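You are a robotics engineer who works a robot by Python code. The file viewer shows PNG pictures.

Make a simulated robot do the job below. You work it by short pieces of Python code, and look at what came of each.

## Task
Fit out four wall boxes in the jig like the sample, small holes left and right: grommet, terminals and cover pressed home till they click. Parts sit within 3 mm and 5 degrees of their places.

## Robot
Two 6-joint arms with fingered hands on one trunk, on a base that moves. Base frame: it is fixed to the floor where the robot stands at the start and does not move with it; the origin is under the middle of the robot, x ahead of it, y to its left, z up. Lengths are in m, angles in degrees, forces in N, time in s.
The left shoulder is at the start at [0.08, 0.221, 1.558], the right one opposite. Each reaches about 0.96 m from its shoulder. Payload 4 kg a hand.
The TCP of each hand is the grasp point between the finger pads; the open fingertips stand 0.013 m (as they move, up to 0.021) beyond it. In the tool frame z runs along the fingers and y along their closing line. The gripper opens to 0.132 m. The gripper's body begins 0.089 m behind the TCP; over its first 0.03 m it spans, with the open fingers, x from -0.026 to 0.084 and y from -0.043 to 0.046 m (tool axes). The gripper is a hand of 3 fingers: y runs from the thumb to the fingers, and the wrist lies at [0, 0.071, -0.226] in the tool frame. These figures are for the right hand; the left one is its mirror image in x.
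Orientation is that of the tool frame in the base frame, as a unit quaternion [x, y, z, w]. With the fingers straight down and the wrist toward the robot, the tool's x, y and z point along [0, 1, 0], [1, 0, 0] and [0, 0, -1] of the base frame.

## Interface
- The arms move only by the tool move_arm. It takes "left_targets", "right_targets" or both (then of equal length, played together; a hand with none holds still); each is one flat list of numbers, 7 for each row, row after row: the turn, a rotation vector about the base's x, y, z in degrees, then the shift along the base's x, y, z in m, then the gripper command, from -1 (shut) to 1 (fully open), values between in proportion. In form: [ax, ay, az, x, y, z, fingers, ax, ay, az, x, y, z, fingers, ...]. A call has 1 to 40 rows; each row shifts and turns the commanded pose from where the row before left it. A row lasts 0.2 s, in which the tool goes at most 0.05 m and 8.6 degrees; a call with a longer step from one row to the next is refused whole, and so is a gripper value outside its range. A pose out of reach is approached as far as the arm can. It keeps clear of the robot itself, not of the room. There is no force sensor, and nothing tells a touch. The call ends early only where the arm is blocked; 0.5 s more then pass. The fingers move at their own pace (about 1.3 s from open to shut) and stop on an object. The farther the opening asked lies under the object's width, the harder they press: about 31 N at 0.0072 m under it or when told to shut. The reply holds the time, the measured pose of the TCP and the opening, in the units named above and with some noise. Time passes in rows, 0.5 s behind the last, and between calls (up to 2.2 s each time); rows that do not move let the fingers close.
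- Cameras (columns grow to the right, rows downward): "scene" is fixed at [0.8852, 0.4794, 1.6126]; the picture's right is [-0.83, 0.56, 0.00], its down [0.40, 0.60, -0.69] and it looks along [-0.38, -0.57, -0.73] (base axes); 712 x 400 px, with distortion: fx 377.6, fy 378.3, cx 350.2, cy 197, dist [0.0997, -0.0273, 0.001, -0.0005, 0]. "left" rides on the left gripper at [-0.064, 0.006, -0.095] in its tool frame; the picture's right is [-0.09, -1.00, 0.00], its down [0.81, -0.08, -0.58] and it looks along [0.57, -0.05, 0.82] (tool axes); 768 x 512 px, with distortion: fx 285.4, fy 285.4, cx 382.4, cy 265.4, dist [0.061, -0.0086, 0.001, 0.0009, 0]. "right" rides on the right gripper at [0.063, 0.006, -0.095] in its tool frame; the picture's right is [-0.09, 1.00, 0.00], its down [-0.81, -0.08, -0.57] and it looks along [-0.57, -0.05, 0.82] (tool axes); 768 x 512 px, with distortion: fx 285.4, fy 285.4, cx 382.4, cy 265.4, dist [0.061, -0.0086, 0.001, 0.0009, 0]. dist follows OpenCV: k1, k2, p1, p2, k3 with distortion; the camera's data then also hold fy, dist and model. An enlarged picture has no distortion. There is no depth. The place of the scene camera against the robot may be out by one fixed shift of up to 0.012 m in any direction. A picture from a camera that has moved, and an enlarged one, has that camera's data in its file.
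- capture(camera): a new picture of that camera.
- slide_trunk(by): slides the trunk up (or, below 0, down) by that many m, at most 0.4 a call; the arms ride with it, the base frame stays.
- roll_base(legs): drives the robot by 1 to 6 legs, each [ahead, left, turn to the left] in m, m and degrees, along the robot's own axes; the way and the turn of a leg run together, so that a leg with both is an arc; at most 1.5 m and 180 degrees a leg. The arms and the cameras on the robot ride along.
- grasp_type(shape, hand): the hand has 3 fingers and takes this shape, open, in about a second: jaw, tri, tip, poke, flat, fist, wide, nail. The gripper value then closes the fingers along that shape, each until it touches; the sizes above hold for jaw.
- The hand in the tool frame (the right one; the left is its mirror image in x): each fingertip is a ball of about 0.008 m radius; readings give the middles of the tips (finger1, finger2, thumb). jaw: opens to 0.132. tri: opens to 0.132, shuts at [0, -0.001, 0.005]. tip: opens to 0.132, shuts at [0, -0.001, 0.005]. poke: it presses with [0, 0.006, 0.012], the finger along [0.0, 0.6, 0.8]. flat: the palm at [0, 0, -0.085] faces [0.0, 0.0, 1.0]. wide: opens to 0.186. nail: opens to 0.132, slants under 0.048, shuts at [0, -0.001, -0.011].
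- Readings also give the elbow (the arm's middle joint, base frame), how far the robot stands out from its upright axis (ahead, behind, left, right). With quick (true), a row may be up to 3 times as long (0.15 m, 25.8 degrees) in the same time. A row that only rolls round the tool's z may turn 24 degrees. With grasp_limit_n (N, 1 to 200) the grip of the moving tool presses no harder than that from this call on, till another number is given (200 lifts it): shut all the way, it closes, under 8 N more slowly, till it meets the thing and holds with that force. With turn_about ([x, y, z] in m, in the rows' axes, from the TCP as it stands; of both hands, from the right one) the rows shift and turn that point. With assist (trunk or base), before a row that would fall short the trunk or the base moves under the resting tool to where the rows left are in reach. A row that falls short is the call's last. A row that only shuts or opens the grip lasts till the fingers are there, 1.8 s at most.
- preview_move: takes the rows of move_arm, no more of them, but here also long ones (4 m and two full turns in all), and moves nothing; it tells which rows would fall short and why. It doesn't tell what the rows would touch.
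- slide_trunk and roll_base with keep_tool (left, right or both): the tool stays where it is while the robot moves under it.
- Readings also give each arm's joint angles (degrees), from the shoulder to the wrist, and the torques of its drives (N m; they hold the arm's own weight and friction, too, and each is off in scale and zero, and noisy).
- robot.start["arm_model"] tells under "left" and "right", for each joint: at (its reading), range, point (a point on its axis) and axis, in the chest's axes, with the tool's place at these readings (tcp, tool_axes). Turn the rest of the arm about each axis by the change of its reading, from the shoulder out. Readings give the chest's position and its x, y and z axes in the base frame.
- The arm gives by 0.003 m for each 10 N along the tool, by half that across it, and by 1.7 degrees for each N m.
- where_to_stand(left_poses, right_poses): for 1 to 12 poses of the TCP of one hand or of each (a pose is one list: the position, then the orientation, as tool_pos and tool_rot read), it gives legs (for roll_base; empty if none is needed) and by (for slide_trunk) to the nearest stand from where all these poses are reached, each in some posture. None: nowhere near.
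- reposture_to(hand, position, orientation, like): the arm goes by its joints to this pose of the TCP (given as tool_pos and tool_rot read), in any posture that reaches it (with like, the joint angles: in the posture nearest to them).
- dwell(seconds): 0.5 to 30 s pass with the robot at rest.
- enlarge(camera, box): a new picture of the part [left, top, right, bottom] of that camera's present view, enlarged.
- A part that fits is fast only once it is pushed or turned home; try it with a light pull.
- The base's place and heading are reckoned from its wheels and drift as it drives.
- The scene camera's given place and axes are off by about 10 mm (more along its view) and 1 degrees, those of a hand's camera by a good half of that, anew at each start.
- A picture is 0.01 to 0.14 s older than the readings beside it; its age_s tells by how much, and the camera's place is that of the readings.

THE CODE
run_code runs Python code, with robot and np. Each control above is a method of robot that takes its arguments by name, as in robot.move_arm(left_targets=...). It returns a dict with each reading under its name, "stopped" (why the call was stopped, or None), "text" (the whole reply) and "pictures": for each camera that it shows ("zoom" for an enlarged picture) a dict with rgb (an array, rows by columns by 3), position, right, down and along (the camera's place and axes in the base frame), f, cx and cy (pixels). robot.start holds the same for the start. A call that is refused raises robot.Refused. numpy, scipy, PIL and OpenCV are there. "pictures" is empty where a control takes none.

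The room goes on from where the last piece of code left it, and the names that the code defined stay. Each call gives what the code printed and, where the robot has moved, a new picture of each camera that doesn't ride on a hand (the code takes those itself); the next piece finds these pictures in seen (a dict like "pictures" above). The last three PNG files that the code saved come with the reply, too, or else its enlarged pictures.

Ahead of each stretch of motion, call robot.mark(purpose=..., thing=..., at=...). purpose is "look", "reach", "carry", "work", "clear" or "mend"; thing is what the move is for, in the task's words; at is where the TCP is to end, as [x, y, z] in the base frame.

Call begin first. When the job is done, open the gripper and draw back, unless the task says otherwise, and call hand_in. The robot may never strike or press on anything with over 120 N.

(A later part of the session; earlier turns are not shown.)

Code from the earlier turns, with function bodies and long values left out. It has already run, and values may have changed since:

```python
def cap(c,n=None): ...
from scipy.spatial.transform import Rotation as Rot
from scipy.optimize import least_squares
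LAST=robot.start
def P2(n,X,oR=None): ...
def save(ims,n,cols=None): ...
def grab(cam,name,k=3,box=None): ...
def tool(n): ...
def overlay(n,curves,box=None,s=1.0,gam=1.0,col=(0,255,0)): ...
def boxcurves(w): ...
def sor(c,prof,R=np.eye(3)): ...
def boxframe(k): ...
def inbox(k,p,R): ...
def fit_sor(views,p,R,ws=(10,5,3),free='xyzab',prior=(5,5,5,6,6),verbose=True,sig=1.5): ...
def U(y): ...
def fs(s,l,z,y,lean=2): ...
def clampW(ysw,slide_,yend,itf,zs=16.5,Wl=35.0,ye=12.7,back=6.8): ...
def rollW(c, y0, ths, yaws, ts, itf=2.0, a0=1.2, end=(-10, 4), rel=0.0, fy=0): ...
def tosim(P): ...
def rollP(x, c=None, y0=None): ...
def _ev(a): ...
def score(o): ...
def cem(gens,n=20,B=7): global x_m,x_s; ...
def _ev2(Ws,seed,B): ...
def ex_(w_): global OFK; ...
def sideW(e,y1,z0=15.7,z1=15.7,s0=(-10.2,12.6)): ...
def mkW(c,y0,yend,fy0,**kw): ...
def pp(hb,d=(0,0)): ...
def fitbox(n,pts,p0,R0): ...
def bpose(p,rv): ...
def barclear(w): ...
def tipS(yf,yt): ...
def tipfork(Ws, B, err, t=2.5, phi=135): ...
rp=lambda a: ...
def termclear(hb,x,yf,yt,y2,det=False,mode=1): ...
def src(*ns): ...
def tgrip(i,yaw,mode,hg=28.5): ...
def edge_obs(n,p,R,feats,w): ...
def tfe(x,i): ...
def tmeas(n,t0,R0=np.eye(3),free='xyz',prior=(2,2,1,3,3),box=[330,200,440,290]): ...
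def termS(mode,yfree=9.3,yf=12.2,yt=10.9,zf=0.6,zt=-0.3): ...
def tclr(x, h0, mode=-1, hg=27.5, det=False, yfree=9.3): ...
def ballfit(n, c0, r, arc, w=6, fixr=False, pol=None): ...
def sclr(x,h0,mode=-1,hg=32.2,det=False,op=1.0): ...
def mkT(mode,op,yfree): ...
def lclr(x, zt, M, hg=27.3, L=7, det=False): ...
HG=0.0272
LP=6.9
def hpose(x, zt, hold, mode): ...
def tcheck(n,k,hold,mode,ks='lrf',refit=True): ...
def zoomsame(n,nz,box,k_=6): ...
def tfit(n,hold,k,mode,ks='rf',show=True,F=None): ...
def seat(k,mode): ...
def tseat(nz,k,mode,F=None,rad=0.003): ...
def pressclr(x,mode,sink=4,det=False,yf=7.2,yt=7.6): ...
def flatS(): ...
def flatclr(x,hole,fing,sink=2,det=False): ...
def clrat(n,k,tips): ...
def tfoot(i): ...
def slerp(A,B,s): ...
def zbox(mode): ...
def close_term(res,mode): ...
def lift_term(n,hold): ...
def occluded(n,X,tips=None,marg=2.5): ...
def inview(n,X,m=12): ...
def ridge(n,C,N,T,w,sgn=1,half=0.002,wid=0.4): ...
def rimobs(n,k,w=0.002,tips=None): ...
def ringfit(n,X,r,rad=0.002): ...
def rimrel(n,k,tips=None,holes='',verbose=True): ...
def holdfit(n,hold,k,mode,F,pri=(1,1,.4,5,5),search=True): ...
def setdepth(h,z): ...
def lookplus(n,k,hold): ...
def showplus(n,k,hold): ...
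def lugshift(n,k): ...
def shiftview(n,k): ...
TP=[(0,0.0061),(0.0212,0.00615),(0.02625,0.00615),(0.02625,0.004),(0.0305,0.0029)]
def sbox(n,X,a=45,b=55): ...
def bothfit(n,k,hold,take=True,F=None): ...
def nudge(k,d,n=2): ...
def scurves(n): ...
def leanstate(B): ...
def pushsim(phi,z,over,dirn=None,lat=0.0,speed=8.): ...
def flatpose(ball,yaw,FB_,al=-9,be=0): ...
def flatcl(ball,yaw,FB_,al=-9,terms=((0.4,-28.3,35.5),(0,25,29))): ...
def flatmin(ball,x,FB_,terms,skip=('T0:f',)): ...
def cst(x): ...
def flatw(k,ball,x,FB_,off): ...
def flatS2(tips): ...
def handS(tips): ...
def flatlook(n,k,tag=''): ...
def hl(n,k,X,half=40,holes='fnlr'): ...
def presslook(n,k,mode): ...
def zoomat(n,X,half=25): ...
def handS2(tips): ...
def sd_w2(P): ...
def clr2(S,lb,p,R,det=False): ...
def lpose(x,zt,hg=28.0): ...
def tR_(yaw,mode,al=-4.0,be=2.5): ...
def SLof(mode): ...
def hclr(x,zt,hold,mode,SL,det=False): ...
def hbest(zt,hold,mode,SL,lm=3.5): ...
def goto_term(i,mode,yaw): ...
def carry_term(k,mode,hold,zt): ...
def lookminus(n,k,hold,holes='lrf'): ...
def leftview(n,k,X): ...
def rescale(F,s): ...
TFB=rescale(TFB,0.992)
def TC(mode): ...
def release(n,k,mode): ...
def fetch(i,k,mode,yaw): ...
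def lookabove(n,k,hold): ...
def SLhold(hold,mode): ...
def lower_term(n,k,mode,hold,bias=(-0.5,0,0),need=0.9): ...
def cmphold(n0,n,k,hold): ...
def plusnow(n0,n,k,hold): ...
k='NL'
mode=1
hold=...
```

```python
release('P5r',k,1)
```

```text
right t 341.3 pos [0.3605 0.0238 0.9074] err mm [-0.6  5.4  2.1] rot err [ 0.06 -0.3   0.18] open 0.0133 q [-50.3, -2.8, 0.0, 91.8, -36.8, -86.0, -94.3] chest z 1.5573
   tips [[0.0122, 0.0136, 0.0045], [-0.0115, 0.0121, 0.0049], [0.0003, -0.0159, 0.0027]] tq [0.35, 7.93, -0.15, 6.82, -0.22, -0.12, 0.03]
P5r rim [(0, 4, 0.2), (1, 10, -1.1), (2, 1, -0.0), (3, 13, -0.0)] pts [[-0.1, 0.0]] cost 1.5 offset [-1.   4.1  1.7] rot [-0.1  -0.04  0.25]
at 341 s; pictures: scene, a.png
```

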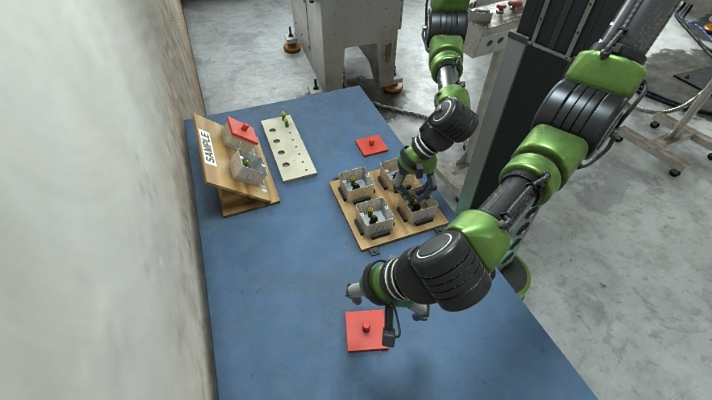

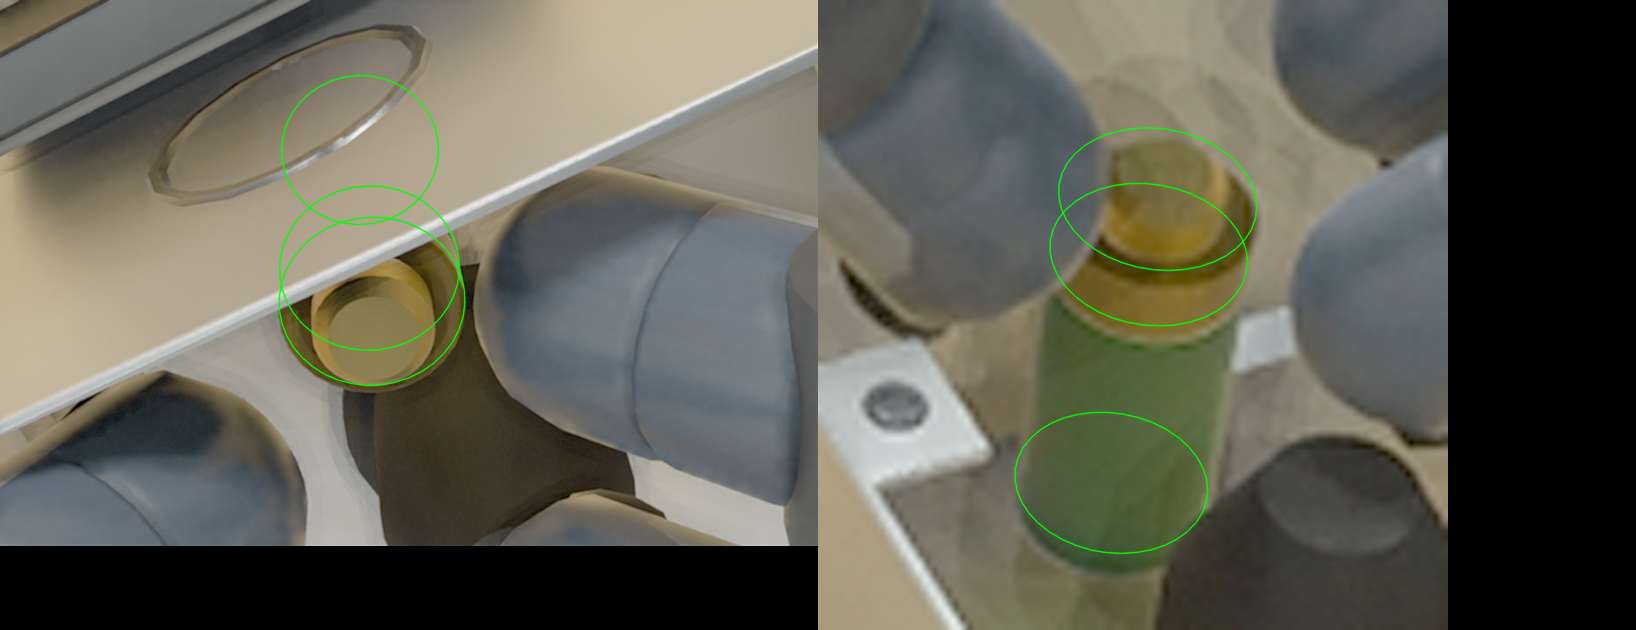

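```python
k='NR';mode=-1
hold=fetch(6,k,mode,122)
if hold is not None:
    hold,tipb=lookminus('P6h',k,hold)
```

```text
right t 345.7 pos [ 0.4553 -0.4894  0.8956] err mm [-1.8  3.9  2.2] rot err [ 0.1   0.04 -0.16] open 0.0159 q [31.6, 5.7, 0.0, 80.4, -20.7, -55.6, -147.1] chest z 1.5586
fit [ 0.462  -0.4864  0.8618] tilt [0. 0.] [('P6', [(0, 0.2, 0.3), (1, -0.2, 0.1), (2, 0.0, 0.2), (3, -0.1, 0.8)])]
head in tool [-6.4 -0.1  5.2] want [-6.2  0.3  4.4] offset [-0.2  3.5  1. ] foot [ 0.1 -1.5 -0.3] [[0.0121, 0.0169, 0.0047], [-0.0123, 0.0166, 0.0048], [0.0004, -0.0167, 0.0043]]
right t 347.2 pos [ 0.4551 -0.4884  0.8942] err mm [-2.3  5.1  1.6] rot err [ 0.1   0.04 -0.16] open 0.0068 q [31.5, 5.7, 0.0, 80.0, -20.8, -55.3, -146.9] chest z 1.5586
   tips [[0.0128, 0.0103, 0.0038], [-0.0122, 0.0135, 0.0043], [0.0003, -0.0106, 0.0037]] tq [0.89, 11.56, -0.04, 7.82, -0.26, 0.19, 0.06]
fit [ 0.4622 -0.4853  0.8623] tilt [0.1 2.3] [('P6b', [(0, -0.2, 2.5), (1, -0.3, 0.5), (2, -0.6, 0.7), (3, -0.3, 0.9)])]
head in tool [-7.1  1.6  3.9]
right t 348.5 pos [ 0.4562 -0.4888  0.9087] err mm [-1.2  4.7  2.1] rot err [ 0.1   0.04 -0.16] open 0.0069 q [31.5, 5.4, 0.0, 82.9, -20.2, -57.7, -147.9] chest z 1.5586
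   tips [[0.0128, 0.0103, 0.0038], [-0.0122, 0.0135, 0.0043], [0.0003, -0.0106, 0.0037]] tq [0.9, 11.44, -0.07, 8.06, -0.08, 0.19, 0.0]
fit [ 0.4628 -0.4862  0.8769] tilt [-1.3  4.5] [('P6c', [(1, -0.4, 0.8), (2, -0.4, 0.6), (3, 0.3, 0.9)])]
head moved [-0.   0.5 -0. ]
[203.7   3.5  -2. ] -0.9
right t 352.6 pos [ 0.3403 -0.0643  0.9192] err mm [-0.5  3.2  1.6] rot err [ 0.14  0.01 -0.27] open 0.0069 q [-34.0, -19.3, 0.0, 109.0, -14.8, -57.8, -150.2] chest z 1.5562
P6h rim [(0, 10, -0.2), (1, 4, -0.2), (2, 5, -0.3), (3, 13, 0.4)] pts [[-0.0, 0.1], [-0.3, -0.2], [0.1, -0.2]] cost 5.6 offset [1.8 2.5 1.3] rot [-0.16  0.03 -0.44]
fit [ 0.3407 -0.0568  0.8884] tilt [-2.4 -2.6] [('P6hz', [(0, -0.0, 0.8), (1, -0.3, 0.7), (2, -1.1, 1.4), (3, 0.3, 0.9)])]
pin tip [ 2.37 23.1  20.35] lean [-1.7 -3.1] head [-7.2  1.7  3.7] foot [-7.5 -2.2 30.6] was [-7.6 -2.  30.7]
at 353 s; pictures: scene, b.png, a.png
```

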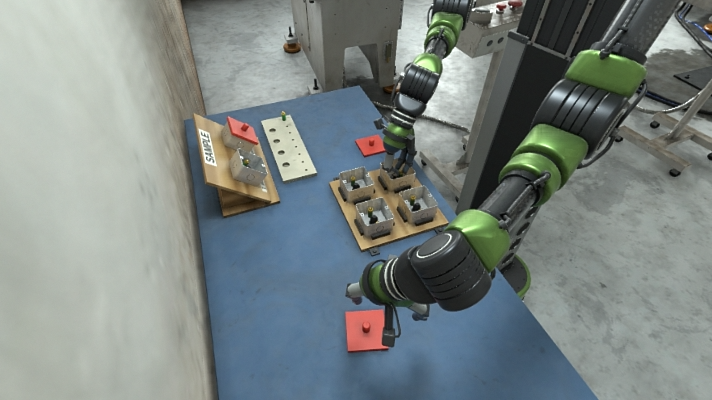

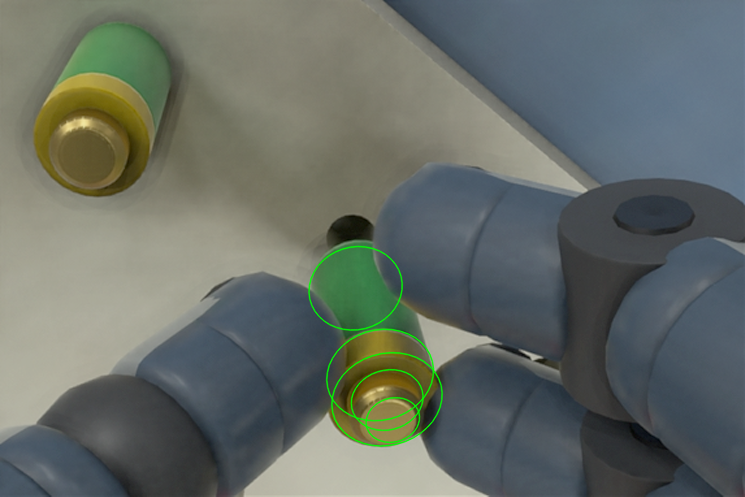

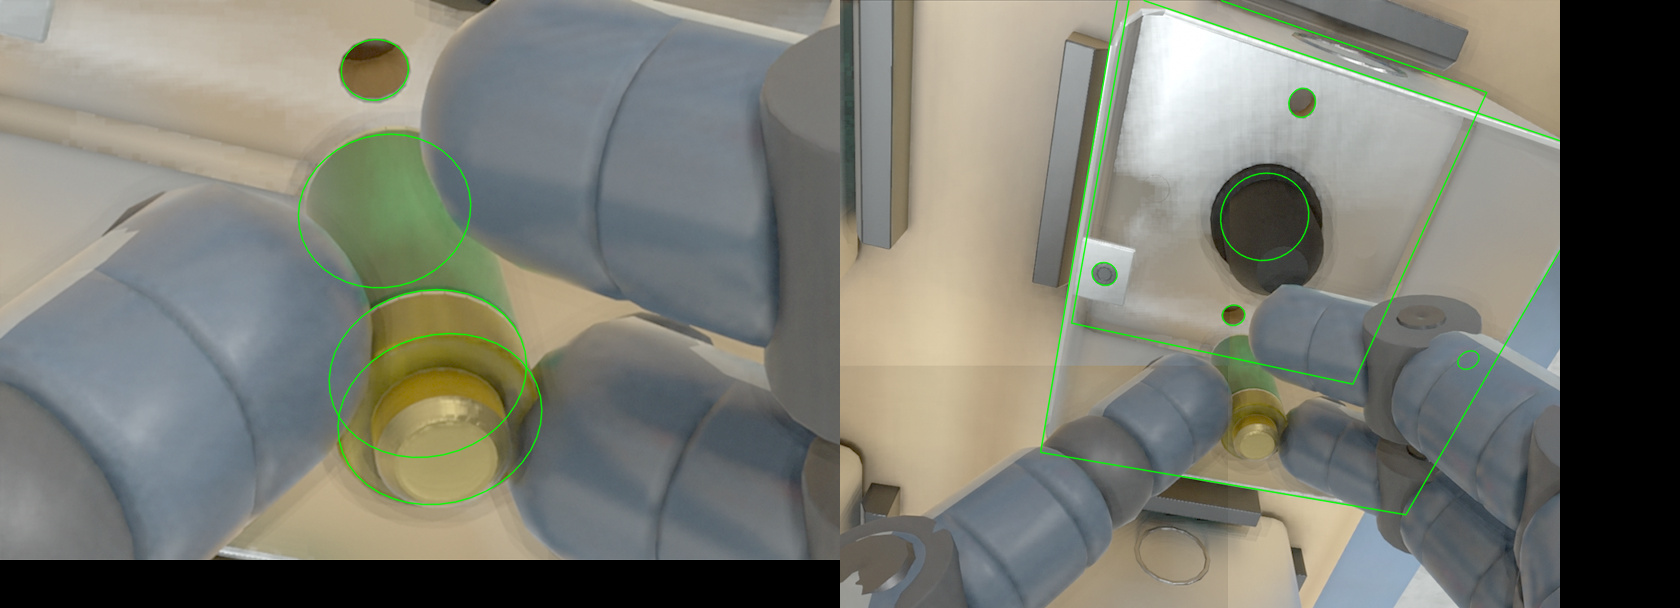

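```python
n='P6h';tp,tR=tool(n);t_,R_=tp+tR@hold[0],tR@hold[1]
print(TFB);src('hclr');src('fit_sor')
u=P2(n+'z',t_+R_[:,2]*0.012).astype(int)
save([overlay(n+'z',sor(t_,TP,R_),box=np.array([u[0]-170,u[1]-190,u[0]+170,u[1]+190]),s=2.6,gam=.5),overlay(n+'z',[],box=np.array([u[0]-170,u[1]-190,u[0]+170,u[1]+190]),s=2.6,gam=.5)],'a.png')
SL=SLhold(hold,-1)
for zt in (7,8,9,10,11):
    xb,v=hbest(zt,hold,-1,SL);print(zt,xb.round(1),round(v,2),hclr(xb,zt,hold,-1,SL,True))
```

```text
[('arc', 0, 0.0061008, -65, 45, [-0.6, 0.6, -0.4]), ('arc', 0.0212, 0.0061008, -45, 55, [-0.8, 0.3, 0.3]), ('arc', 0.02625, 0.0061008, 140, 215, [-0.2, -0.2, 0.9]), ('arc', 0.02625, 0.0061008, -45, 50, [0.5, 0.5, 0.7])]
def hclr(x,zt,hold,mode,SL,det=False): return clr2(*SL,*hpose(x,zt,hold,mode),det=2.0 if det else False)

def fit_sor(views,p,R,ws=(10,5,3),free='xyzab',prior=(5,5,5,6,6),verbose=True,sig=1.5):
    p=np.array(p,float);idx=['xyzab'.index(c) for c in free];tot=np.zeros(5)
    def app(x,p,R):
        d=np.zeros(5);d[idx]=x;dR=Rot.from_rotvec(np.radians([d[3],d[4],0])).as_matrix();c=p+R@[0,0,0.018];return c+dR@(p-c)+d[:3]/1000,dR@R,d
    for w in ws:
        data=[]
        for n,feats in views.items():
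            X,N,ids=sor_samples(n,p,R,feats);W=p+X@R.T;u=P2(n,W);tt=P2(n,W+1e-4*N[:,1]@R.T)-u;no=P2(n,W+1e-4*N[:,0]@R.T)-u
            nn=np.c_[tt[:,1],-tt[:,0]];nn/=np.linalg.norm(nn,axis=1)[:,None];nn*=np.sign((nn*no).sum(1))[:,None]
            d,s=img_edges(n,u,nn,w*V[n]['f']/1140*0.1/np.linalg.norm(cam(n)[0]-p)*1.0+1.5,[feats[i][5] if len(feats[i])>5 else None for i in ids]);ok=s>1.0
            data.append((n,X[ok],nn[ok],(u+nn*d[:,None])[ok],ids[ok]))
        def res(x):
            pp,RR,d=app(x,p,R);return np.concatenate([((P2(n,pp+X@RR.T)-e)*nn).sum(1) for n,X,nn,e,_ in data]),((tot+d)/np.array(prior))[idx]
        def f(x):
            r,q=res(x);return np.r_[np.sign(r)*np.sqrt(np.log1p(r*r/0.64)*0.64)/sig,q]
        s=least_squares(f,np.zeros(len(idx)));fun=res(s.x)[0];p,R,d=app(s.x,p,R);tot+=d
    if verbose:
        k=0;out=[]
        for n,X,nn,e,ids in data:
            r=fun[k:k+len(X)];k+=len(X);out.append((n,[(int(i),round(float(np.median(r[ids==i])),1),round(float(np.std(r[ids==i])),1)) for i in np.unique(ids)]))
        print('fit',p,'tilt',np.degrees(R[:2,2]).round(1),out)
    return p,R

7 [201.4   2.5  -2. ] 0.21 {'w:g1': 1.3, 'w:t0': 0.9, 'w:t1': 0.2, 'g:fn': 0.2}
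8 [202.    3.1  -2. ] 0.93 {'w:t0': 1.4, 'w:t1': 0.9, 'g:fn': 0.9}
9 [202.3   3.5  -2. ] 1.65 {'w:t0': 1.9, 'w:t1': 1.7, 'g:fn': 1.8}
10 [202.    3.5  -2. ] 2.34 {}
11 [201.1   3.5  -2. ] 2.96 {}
at 353 s; pictures: a.png
```

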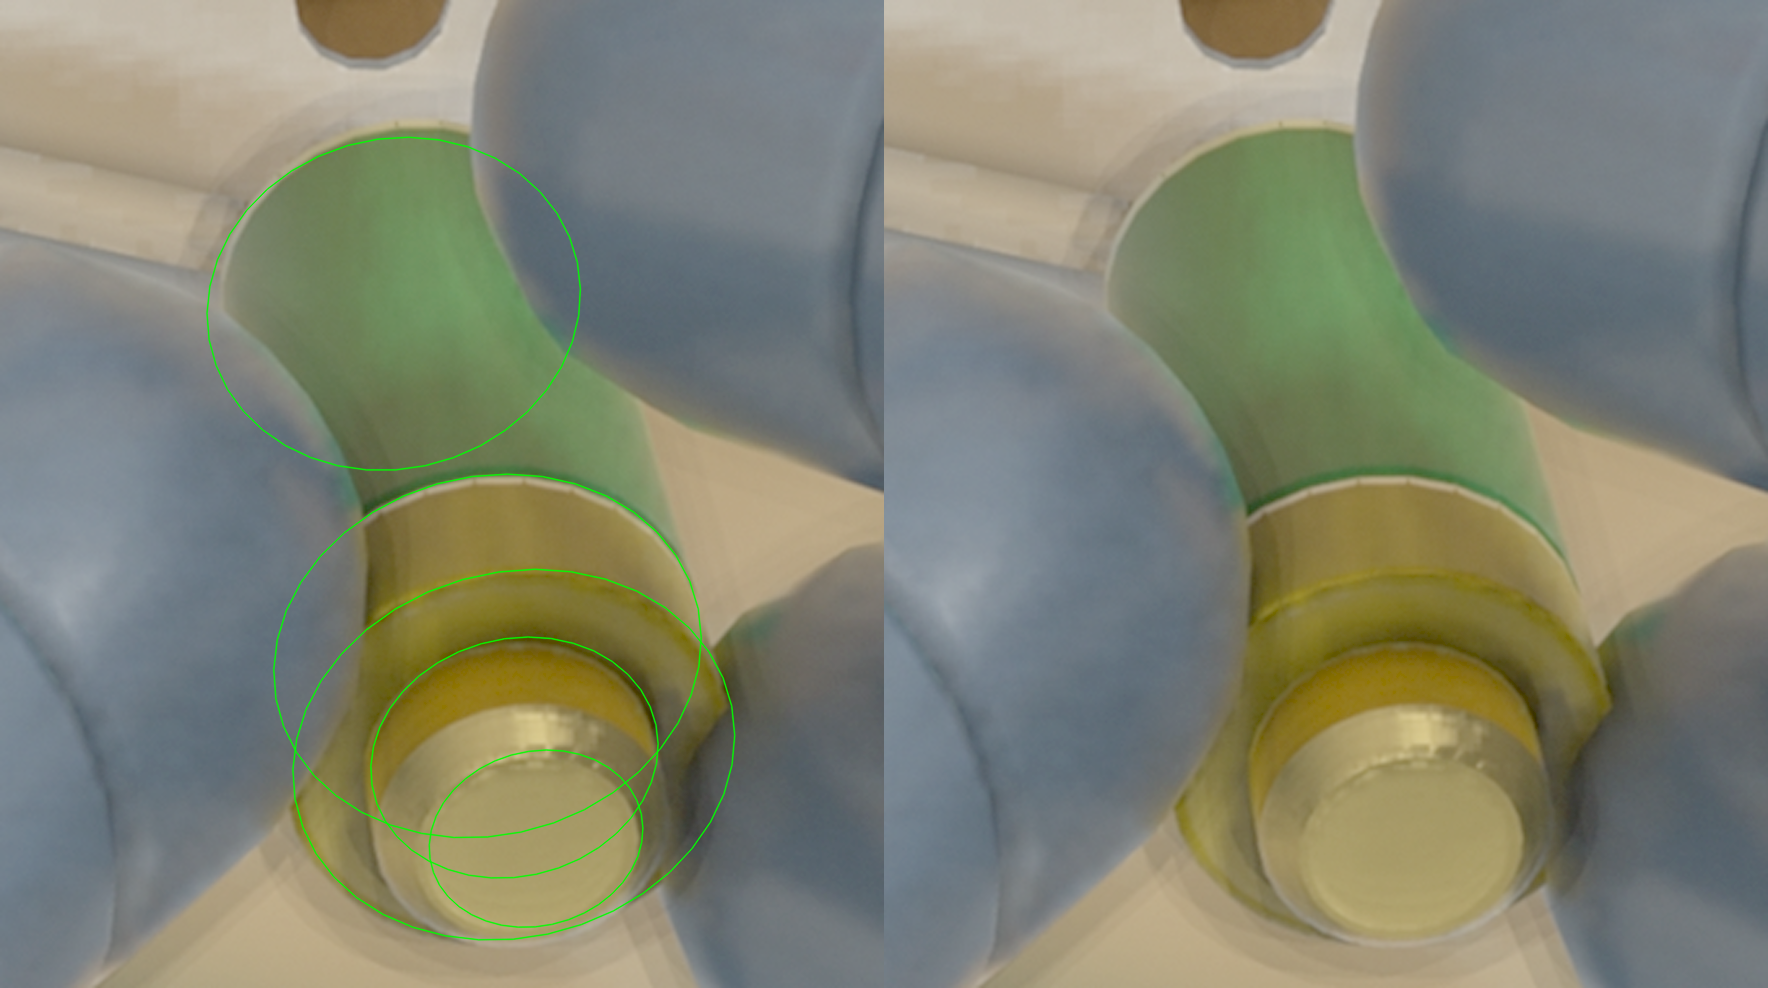

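```python
n='P6h';nz=n+'z';tp,tR=tool(n)
# start from foot shifted toward the seen edge
f0=hold[0]+np.array([0.0005,0.0006,0]);hd=hold[0]+hold[1][:,2]*HG;a=(hd-f0)/np.linalg.norm(hd-f0)
Rh=Rot.from_rotvec(np.cross(hold[1][:,2],a)).as_matrix()@hold[1]
TFB2=[('arc',0,0.0061008,-75,25,[-0.6,0.6,-0.4])]+TFB[1:]
t2,R2=fit_sor({nz:TFB2},tp+tR@f0,tR@Rh,ws=(2,1.5,1),prior=(1,1,.4,5,5))
hB=(tR.T@(t2-tp),tR.T@R2);print('foot',(hB[0]*1000).round(2),'head',((hB[0]+hB[1][:,2]*HG)*1000).round(2),'tip',inbox(k,t2-R2[:,2]*LP/1000,R2)[0].round(2))
save([overlay(nz,sor(t2,TP,R2),box=np.array([u[0]-170,u[1]-190,u[0]+170,u[1]+190]),s=2.6,gam=.5)],'a.png')
SL=SLhold(hB,-1)
for zt in (7,7.5,8,9):
    xb,v=hbest(zt,hB,-1,SL);print(zt,xb.round(1),round(v,2),hclr(xb,zt,hB,-1,SL,True))
```

```text
fit [ 0.3413 -0.0569  0.8886] tilt [-3.7 -2.6] [('P6hz', [(1, -0.1, 0.3), (2, -0.7, 1.2), (3, 0.1, 1.0)])]
foot [-7.25 -2.86 30.37] head [-7.11  1.59  3.54] tip [ 3.21 23.16 20.56]
7 [203.4   3.5  -2. ] -0.36 {'w:g1': 1.8, 'w:t0': 0.4, 'w:t1': -0.4, 'g:fn': -0.3}
7.5 [203.1   3.5  -2. ] -0.02 {'w:t0': 0.7, 'w:t1': -0.0, 'g:fn': 0.2}
8 [202.8   3.5  -2. ] 0.33 {'w:t0': 1.0, 'w:t1': 0.3, 'g:fn': 0.7}
9 [202.5   3.5  -2. ] 0.98 {'w:t0': 1.4, 'w:t1': 1.0, 'g:fn': 1.7}
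at 353 s; pictures: a.png
```

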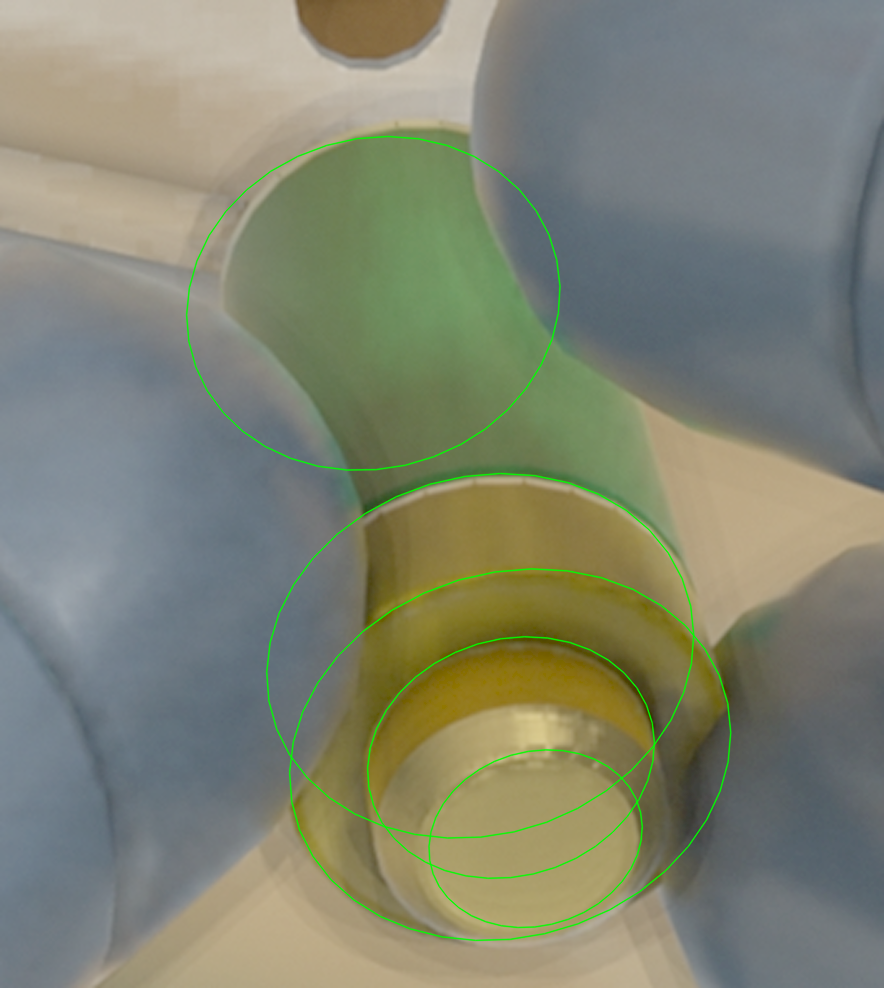

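```python
print(TP)
bx=np.array([u[0]-170,u[1]-190])
def mfit(nz,t,R,sets,prior=(2,2,.5,8,8)):
    # sets: (height, radius, points in px)
    A=np.radians(np.arange(0,360,0.5))
    def app(x):
        dR=Rot.from_rotvec(np.radians([x[3],x[4],0])).as_matrix();c=t+R@[0,0,0.018];return c+dR@(t-c)+x[:3]/1000,dR@R
    def res(x):
        p,RR=app(x);out=[]
        for h,r,pts in sets:
            C=P2(nz,p+np.c_[r*np.cos(A),r*np.sin(A),np.full(len(A),h)]@RR.T);c=C.mean(0)
            for q in pts:
                i=np.argmin(((C-q)**2).sum(1));tt=C[(i+1)%len(C)]-C[i-1];nn=np.array([tt[1],-tt[0]]);nn/=np.linalg.norm(nn);nn*=np.sign(nn@(C[i]-c));out.append(nn@(q-C[i]))
        return np.r_[np.array(out)/0.7,x/np.array(prior)]
    s=least_squares(res,np.zeros(5),diff_step=None,x_scale=1,method='lm');print('res px',(s.fun[:-5]*0.7).round(1));return app(s.x)
cv=lambda L:np.array(L,float)/2.6+bx-0.3
S=[(0,0.0061,cv([(226,300),(231,260),(256,215),(296,175),(346,143),(396,129),(441,127),(466,132)])),
   (0.0212,0.0061,cv([(368,513),(425,486),(500,476),(570,485),(630,510),(678,556)])),
   (0.02625,0.0061,cv([(296,805),(318,865),(360,905),(400,925),(372,620),(440,585),(530,571),(620,588),(690,640),(726,700)]))]
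t2,R2=mfit(nz,tp+tR@hold[0],tR@hold[1],S)
hB=(tR.T@(t2-tp),tR.T@R2);print('foot',(hB[0]*1000).round(2),'head',((hB[0]+hB[1][:,2]*HG)*1000).round(2),'tip',inbox(k,t2-R2[:,2]*LP/1000,R2)[0].round(2))
save([overlay(nz,sor(t2,TP,R2),box=np.array([u[0]-170,u[1]-190,u[0]+170,u[1]+190]),s=2.6,gam=.5)],'a.png')
SL=SLhold(hB,-1)
for zt in (7,7.5,8,9):
    xb,v=hbest(zt,hB,-1,SL);print(zt,xb.round(1),round(v,2),hclr(xb,zt,hB,-1,SL,True))
```

```text
[(0, 0.0061), (0.0212, 0.00615), (0.02625, 0.00615), (0.02625, 0.004), (0.0301, 0.0029)]
res px [ 0.2  0.8 -0.4 -1.1  0.1  0.4  0.7  0.1  0.2  0.3 -0.6 -0.7  0.2  0.4 -1.8  0.7  0.9  0.5  0.3  0.5  0.4  0.6 -0.7  0.1]
foot [-6.81 -1.43 29.81] head [-6.64  1.56  2.78] tip [ 1.8  22.06 21.22]
7 [190.9   2.6  -1.6] -0.07 {'w:g0': -0.1, 'w:g1': -0.1, 'w:t0': 1.3, 'w:t1': -0.1, 'g:fn': -0.1, 'l:f1': 1.5}
7.5 [197.5   0.6  -1.3] 0.2 {'w:g0': 0.2, 'w:g1': 0.6, 'w:t0': 0.8, 'w:t1': 0.2, 'g:fn': 0.2}
8 [197.9   1.   -1.3] 0.53 {'w:g0': 0.5, 'w:g1': 0.9, 'w:t0': 1.0, 'w:t1': 0.5, 'g:fn': 0.5}
9 [199.    1.8  -1.3] 1.21 {'w:g0': 1.2, 'w:g1': 1.6, 'w:t0': 1.5, 'w:t1': 1.2, 'g:fn': 1.2}
at 353 s; pictures: a.png
```

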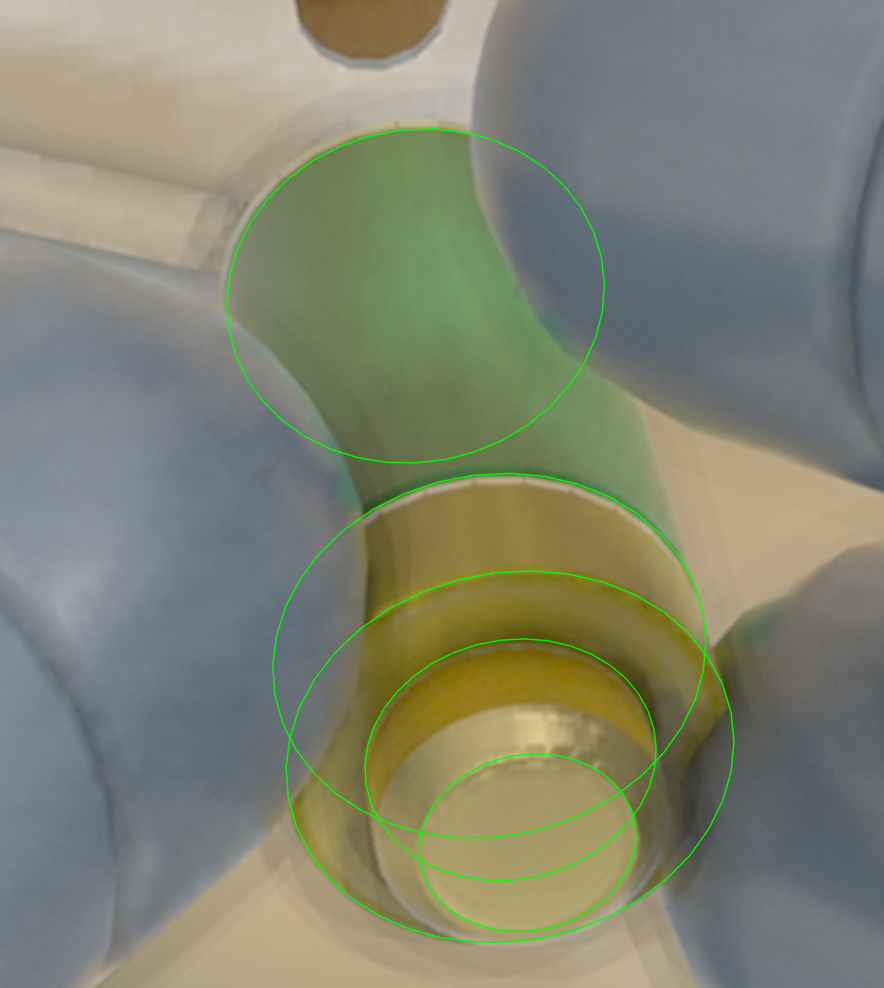

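```python
S[1]=(0.0212,0.00615,S[1][2]);S[2]=(0.02625,0.00615,S[2][2])
t2,R2=mfit(nz,tp+tR@hold[0],tR@hold[1],S,prior=(2,2,.1,8,8))
hB=(tR.T@(t2-tp),tR.T@R2);print('foot',(hB[0]*1000).round(2),'head',((hB[0]+hB[1][:,2]*HG)*1000).round(2),'tip',inbox(k,t2-R2[:,2]*LP/1000,R2)[0].round(2))
save([overlay(nz,sor(t2,TP,R2),box=np.array([u[0]-170,u[1]-190,u[0]+170,u[1]+190]),s=2.6,gam=.5)],'a.png')
SL=SLhold(hB,-1)
for zt in (7,7.5,8,8.5,9):
    xb,v=hbest(zt,hB,-1,SL);print(zt,xb.round(1),round(v,2),hclr(xb,zt,hB,-1,SL,True))
```

```text
res px [ 0.3  0.8 -0.5 -1.1  0.1  0.5  0.8  0.2  0.1  0.3 -0.6 -0.7  0.2  0.5 -1.8  0.8  1.2  0.9  0.4  0.6  0.5  0.6 -0.7  0.2]
foot [-7.23 -1.52 30.67] head [-7.24  1.5   3.63] tip [ 1.65 22.44 20.37]
7 [197.8   0.2  -1.7] 0.57 {'w:g0': 0.6, 'w:g1': 0.7, 'w:t0': 1.1, 'w:t1': 0.6, 'g:fn': 0.6}
7.5 [198.3   0.6  -1.7] 0.91 {'w:g0': 0.9, 'w:g1': 1.0, 'w:t0': 1.3, 'w:t1': 0.9, 'g:fn': 0.9}
8 [198.8   1.   -1.7] 1.25 {'w:g0': 1.3, 'w:g1': 1.3, 'w:t0': 1.5, 'w:t1': 1.3, 'g:fn': 1.3}
8.5 [199.3   1.4  -1.7] 1.6 {'w:g0': 1.6, 'w:g1': 1.8, 'w:t0': 1.8, 'w:t1': 1.6, 'g:fn': 1.6}
9 [199.9   1.8  -1.7] 1.94 {'w:g0': 1.9, 'w:t0': 1.9, 'w:t1': 1.9, 'g:fn': 1.9}
at 353 s; pictures: a.png
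```

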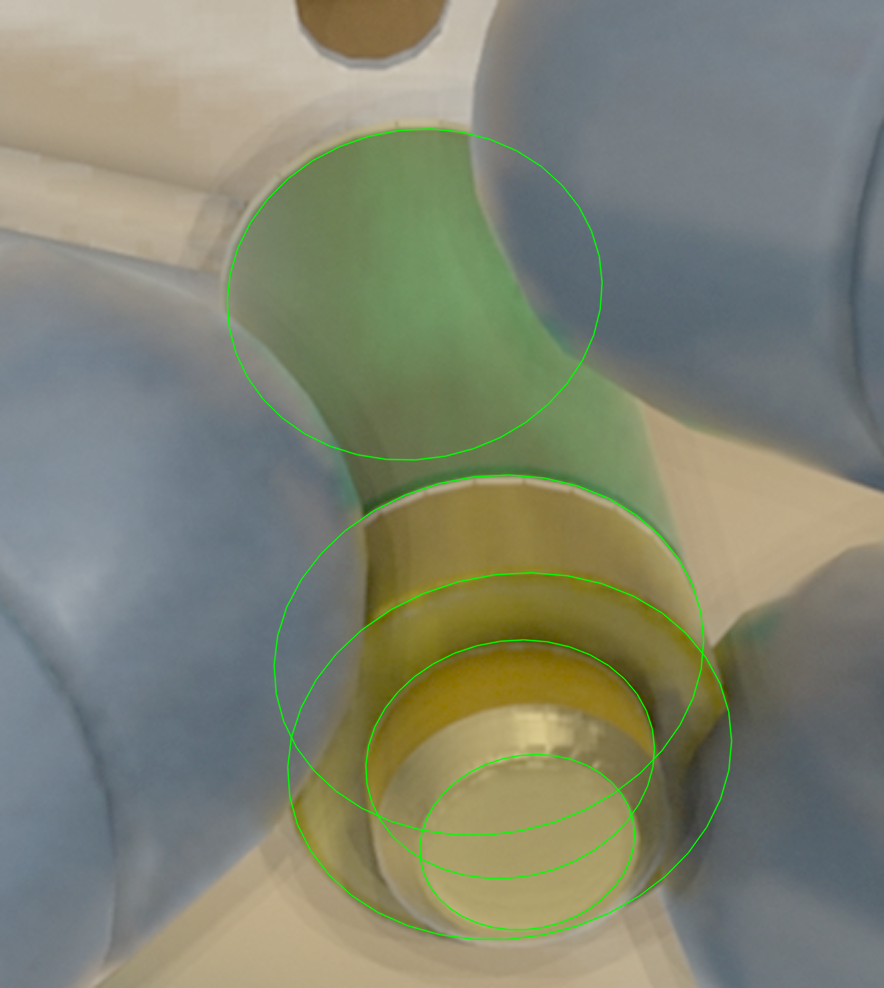

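```python
hold=hB
lower_term('P6h',k,mode,hold,bias=(-0.2,0,0),need=0.85)
def minusnow(n,k,hold,holes='rf'):
    cap('right');grab('right',n,3,[200,90,600,400]);rimrel(n,k,holes=holes);zoomsame(n,n+'z',[345,205,425,285]);tp,tR=tool(n);t_,R_=tp+tR@hold[0],tR@hold[1]
    tipb=inbox(k,t_-R_[:,2]*LP/1000,R_)[0];print('pin tip',tipb.round(2),'lean',np.degrees(inbox(k,t_,R_)[1][:2,2]).round(1),clr2(*SLhold(hold,-1),*inbox(k,tp,tR),det=2))
    u=P2(n+'z',t_+R_[:,2]*0.008).astype(int)
    save([overlay(n+'z',sor(t_,TP,R_)+boxcurves(boxframe(k))[1:3],box=np.array([u[0]-170,u[1]-190,u[0]+170,u[1]+220]),s=2.2,gam=.5),overlay(n,boxcurves(boxframe(k)),box=np.array([100,0,1000,760]),s=1.1,gam=.5)],'a.png');return tipb
tipb=minusnow('P6d',k,hold)
```

```text
zt 7.5 [198.3   0.6  -1.7] 0.9 {'w:g0': 0.9, 'w:g1': 1.0, 'w:t0': 1.3, 'w:t1': 0.9, 'g:fn': 0.9}
right t 353.7 pos [ 0.3387 -0.0594  0.9073] err mm [0.3 4.3 2.4] rot err [ 0.13 -0.08 -0.03] open 0.0069 q [-37.8, -18.8, 0.0, 106.3, -22.1, -58.4, -140.0] chest z 1.5562
   tips [[0.0128, 0.0103, 0.0038], [-0.0124, 0.0117, 0.0058], [0.0003, -0.0106, 0.0037]] tq [0.48, 2.87, -0.24, 7.64, -0.16, 0.28, 0.04]
P6d rim [(0, 10, 0.7), (1, 7, -2.1), (2, 6, -0.4), (3, 10, 0.5)] pts [[0.0, 0.0], [-0.5, -0.2], [-0.1, -0.3]] cost 9.9 offset [1.6 3.1 1.3] rot [-0.28 -0.06 -0.48]
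pin tip [-0.33 25.45  7.55] lean [-2.  -0.6] {'w:g0': 0.5, 'w:g1': 0.6, 'w:t0': 0.8, 'w:t1': 0.5, 'g:fn': 1.0}
at 354 s; pictures: scene, a.png
```

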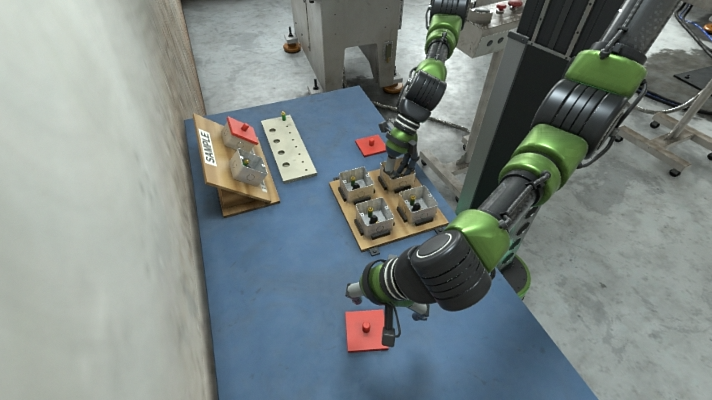

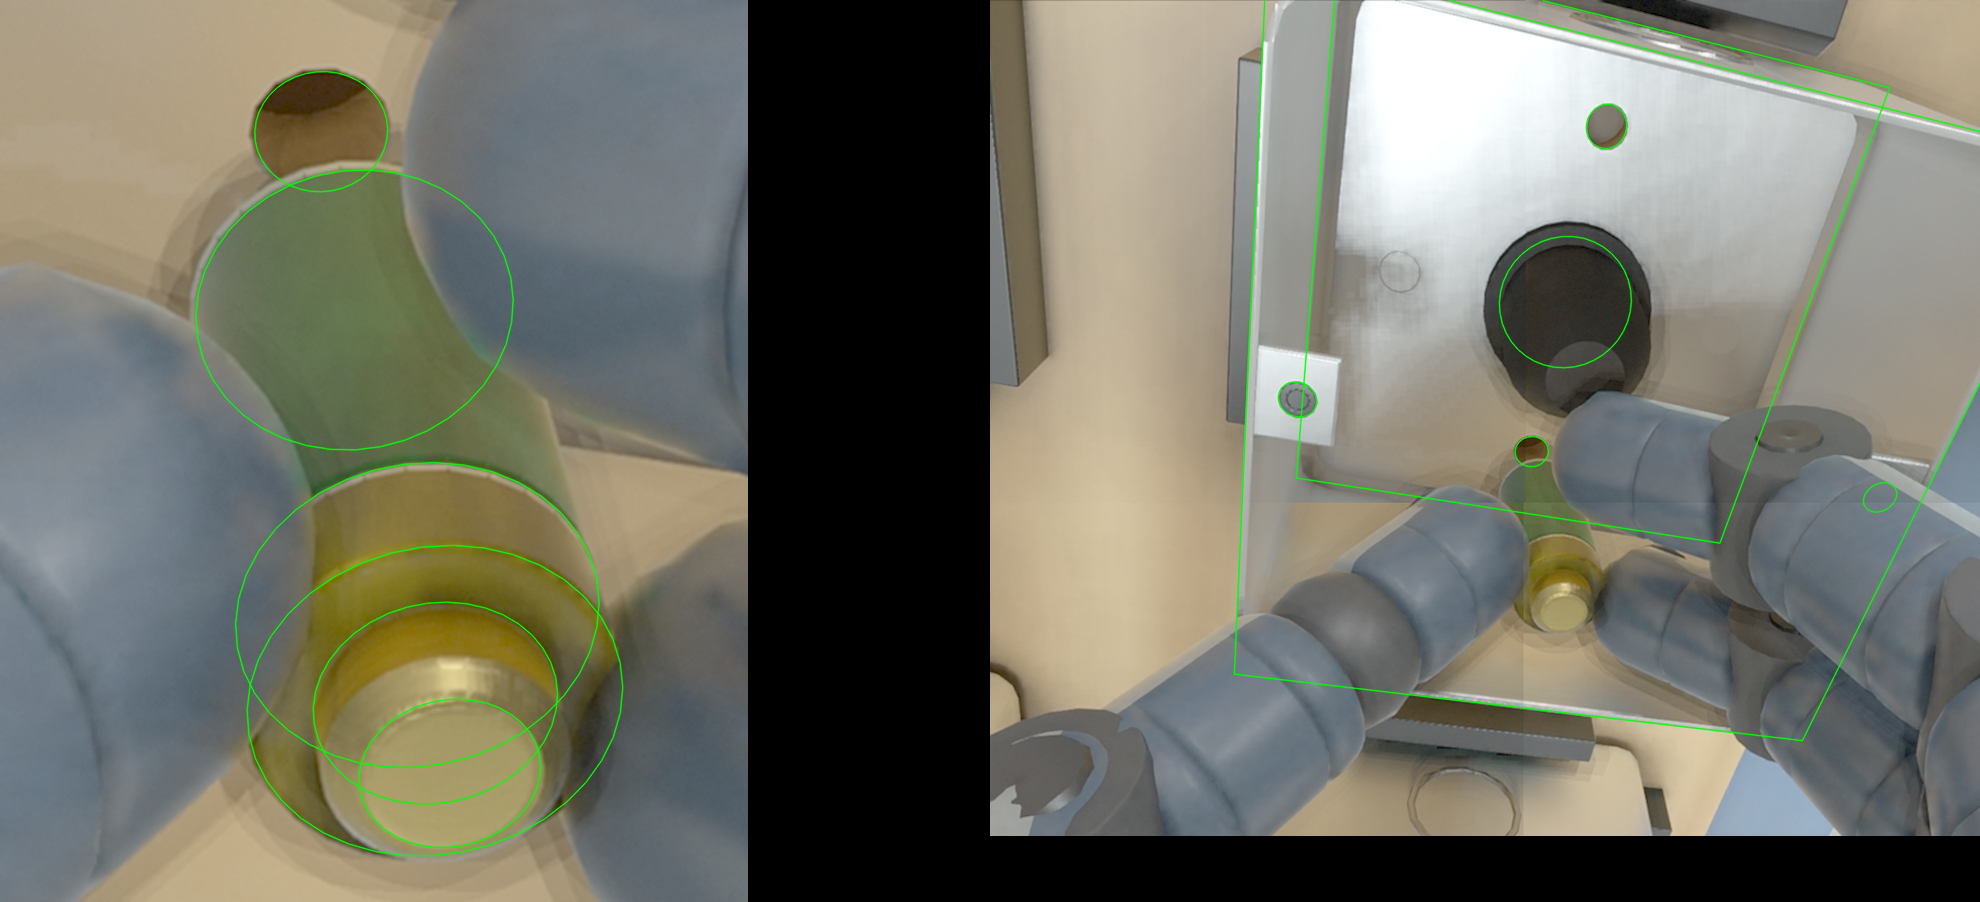

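```python
nudge(k,(0.65,-0.6,0),1)
tipb=minusnow('P6e',k,hold)
```

```text
right t 354.0 pos [ 0.3386 -0.0596  0.9073] err mm [-0.3  4.9  2.4] rot err [ 0.13 -0.08 -0.03] open 0.0071 q [-37.8, -18.8, 0.0, 106.4, -22.0, -58.3, -140.0] chest z 1.5562
   tips [[0.0128, 0.0103, 0.0038], [-0.0124, 0.0117, 0.0058], [-0.0009, -0.0119, 0.004]] tq [0.58, 2.97, -0.14, 7.54, -0.12, 0.43, 0.04]
P6e rim [(0, 10, 0.5), (1, 7, -2.1), (2, 6, -0.6), (3, 10, 0.6)] pts [[0.1, 0.2], [-0.6, -0.4], [-0.1, -0.3]] cost 12.9 offset [0.9 3.7 1.4] rot [-0.25 -0.02 -0.42]
pin tip [-0.57 25.3   7.63] lean [-2.  -0.6] {'w:g0': 0.6, 'w:g1': 0.5, 'w:t0': 1.0, 'w:t1': 0.7, 'g:fn': 1.1}
at 354 s; pictures: scene, a.png
```

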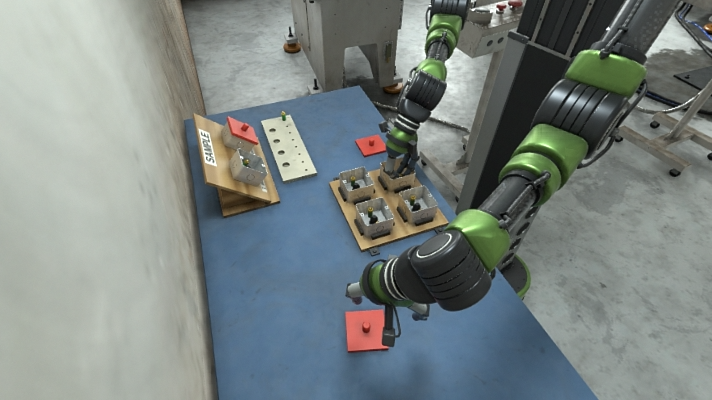

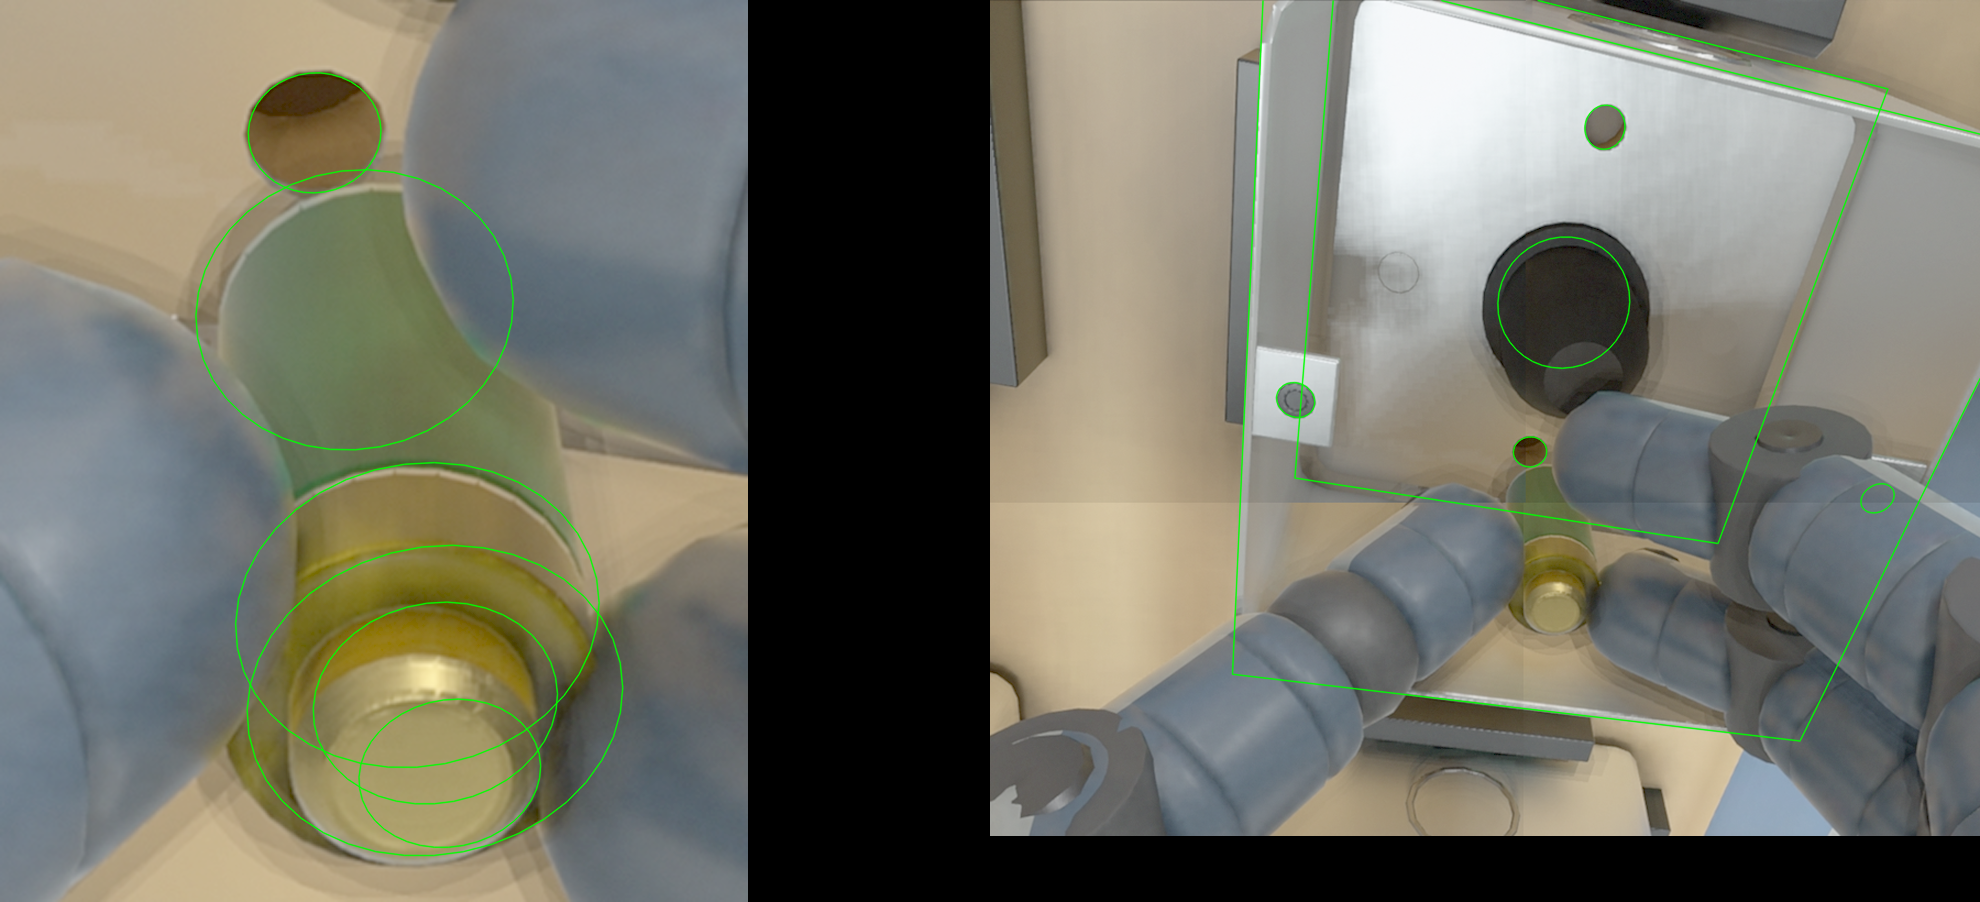

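```python
n='P6e';nz=n+'z';cap('right');zoomsame(n,n+'z2',[345,205,425,285]);tp,tR=tool(n);t_,R_=tp+tR@hold[0],tR@hold[1]
u=P2(nz,t_+R_[:,2]*0.008).astype(int);bx=np.array([u[0]-170,u[1]-170])
save([overlay(nz,[],box=np.array([bx[0],bx[1],bx[0]+340,bx[1]+380]),s=2.6,gam=.5),overlay(n+'z2',[],box=np.array([bx[0],bx[1],bx[0]+340,bx[1]+380]),s=2.6,gam=.5)],'a.png');print(LAST['right_fingertips'])
```

```text
[[0.0128, 0.0103, 0.0038], [-0.0124, 0.0117, 0.0058], [-0.0009, -0.0119, 0.004]]
at 354 s; pictures: a.png
```

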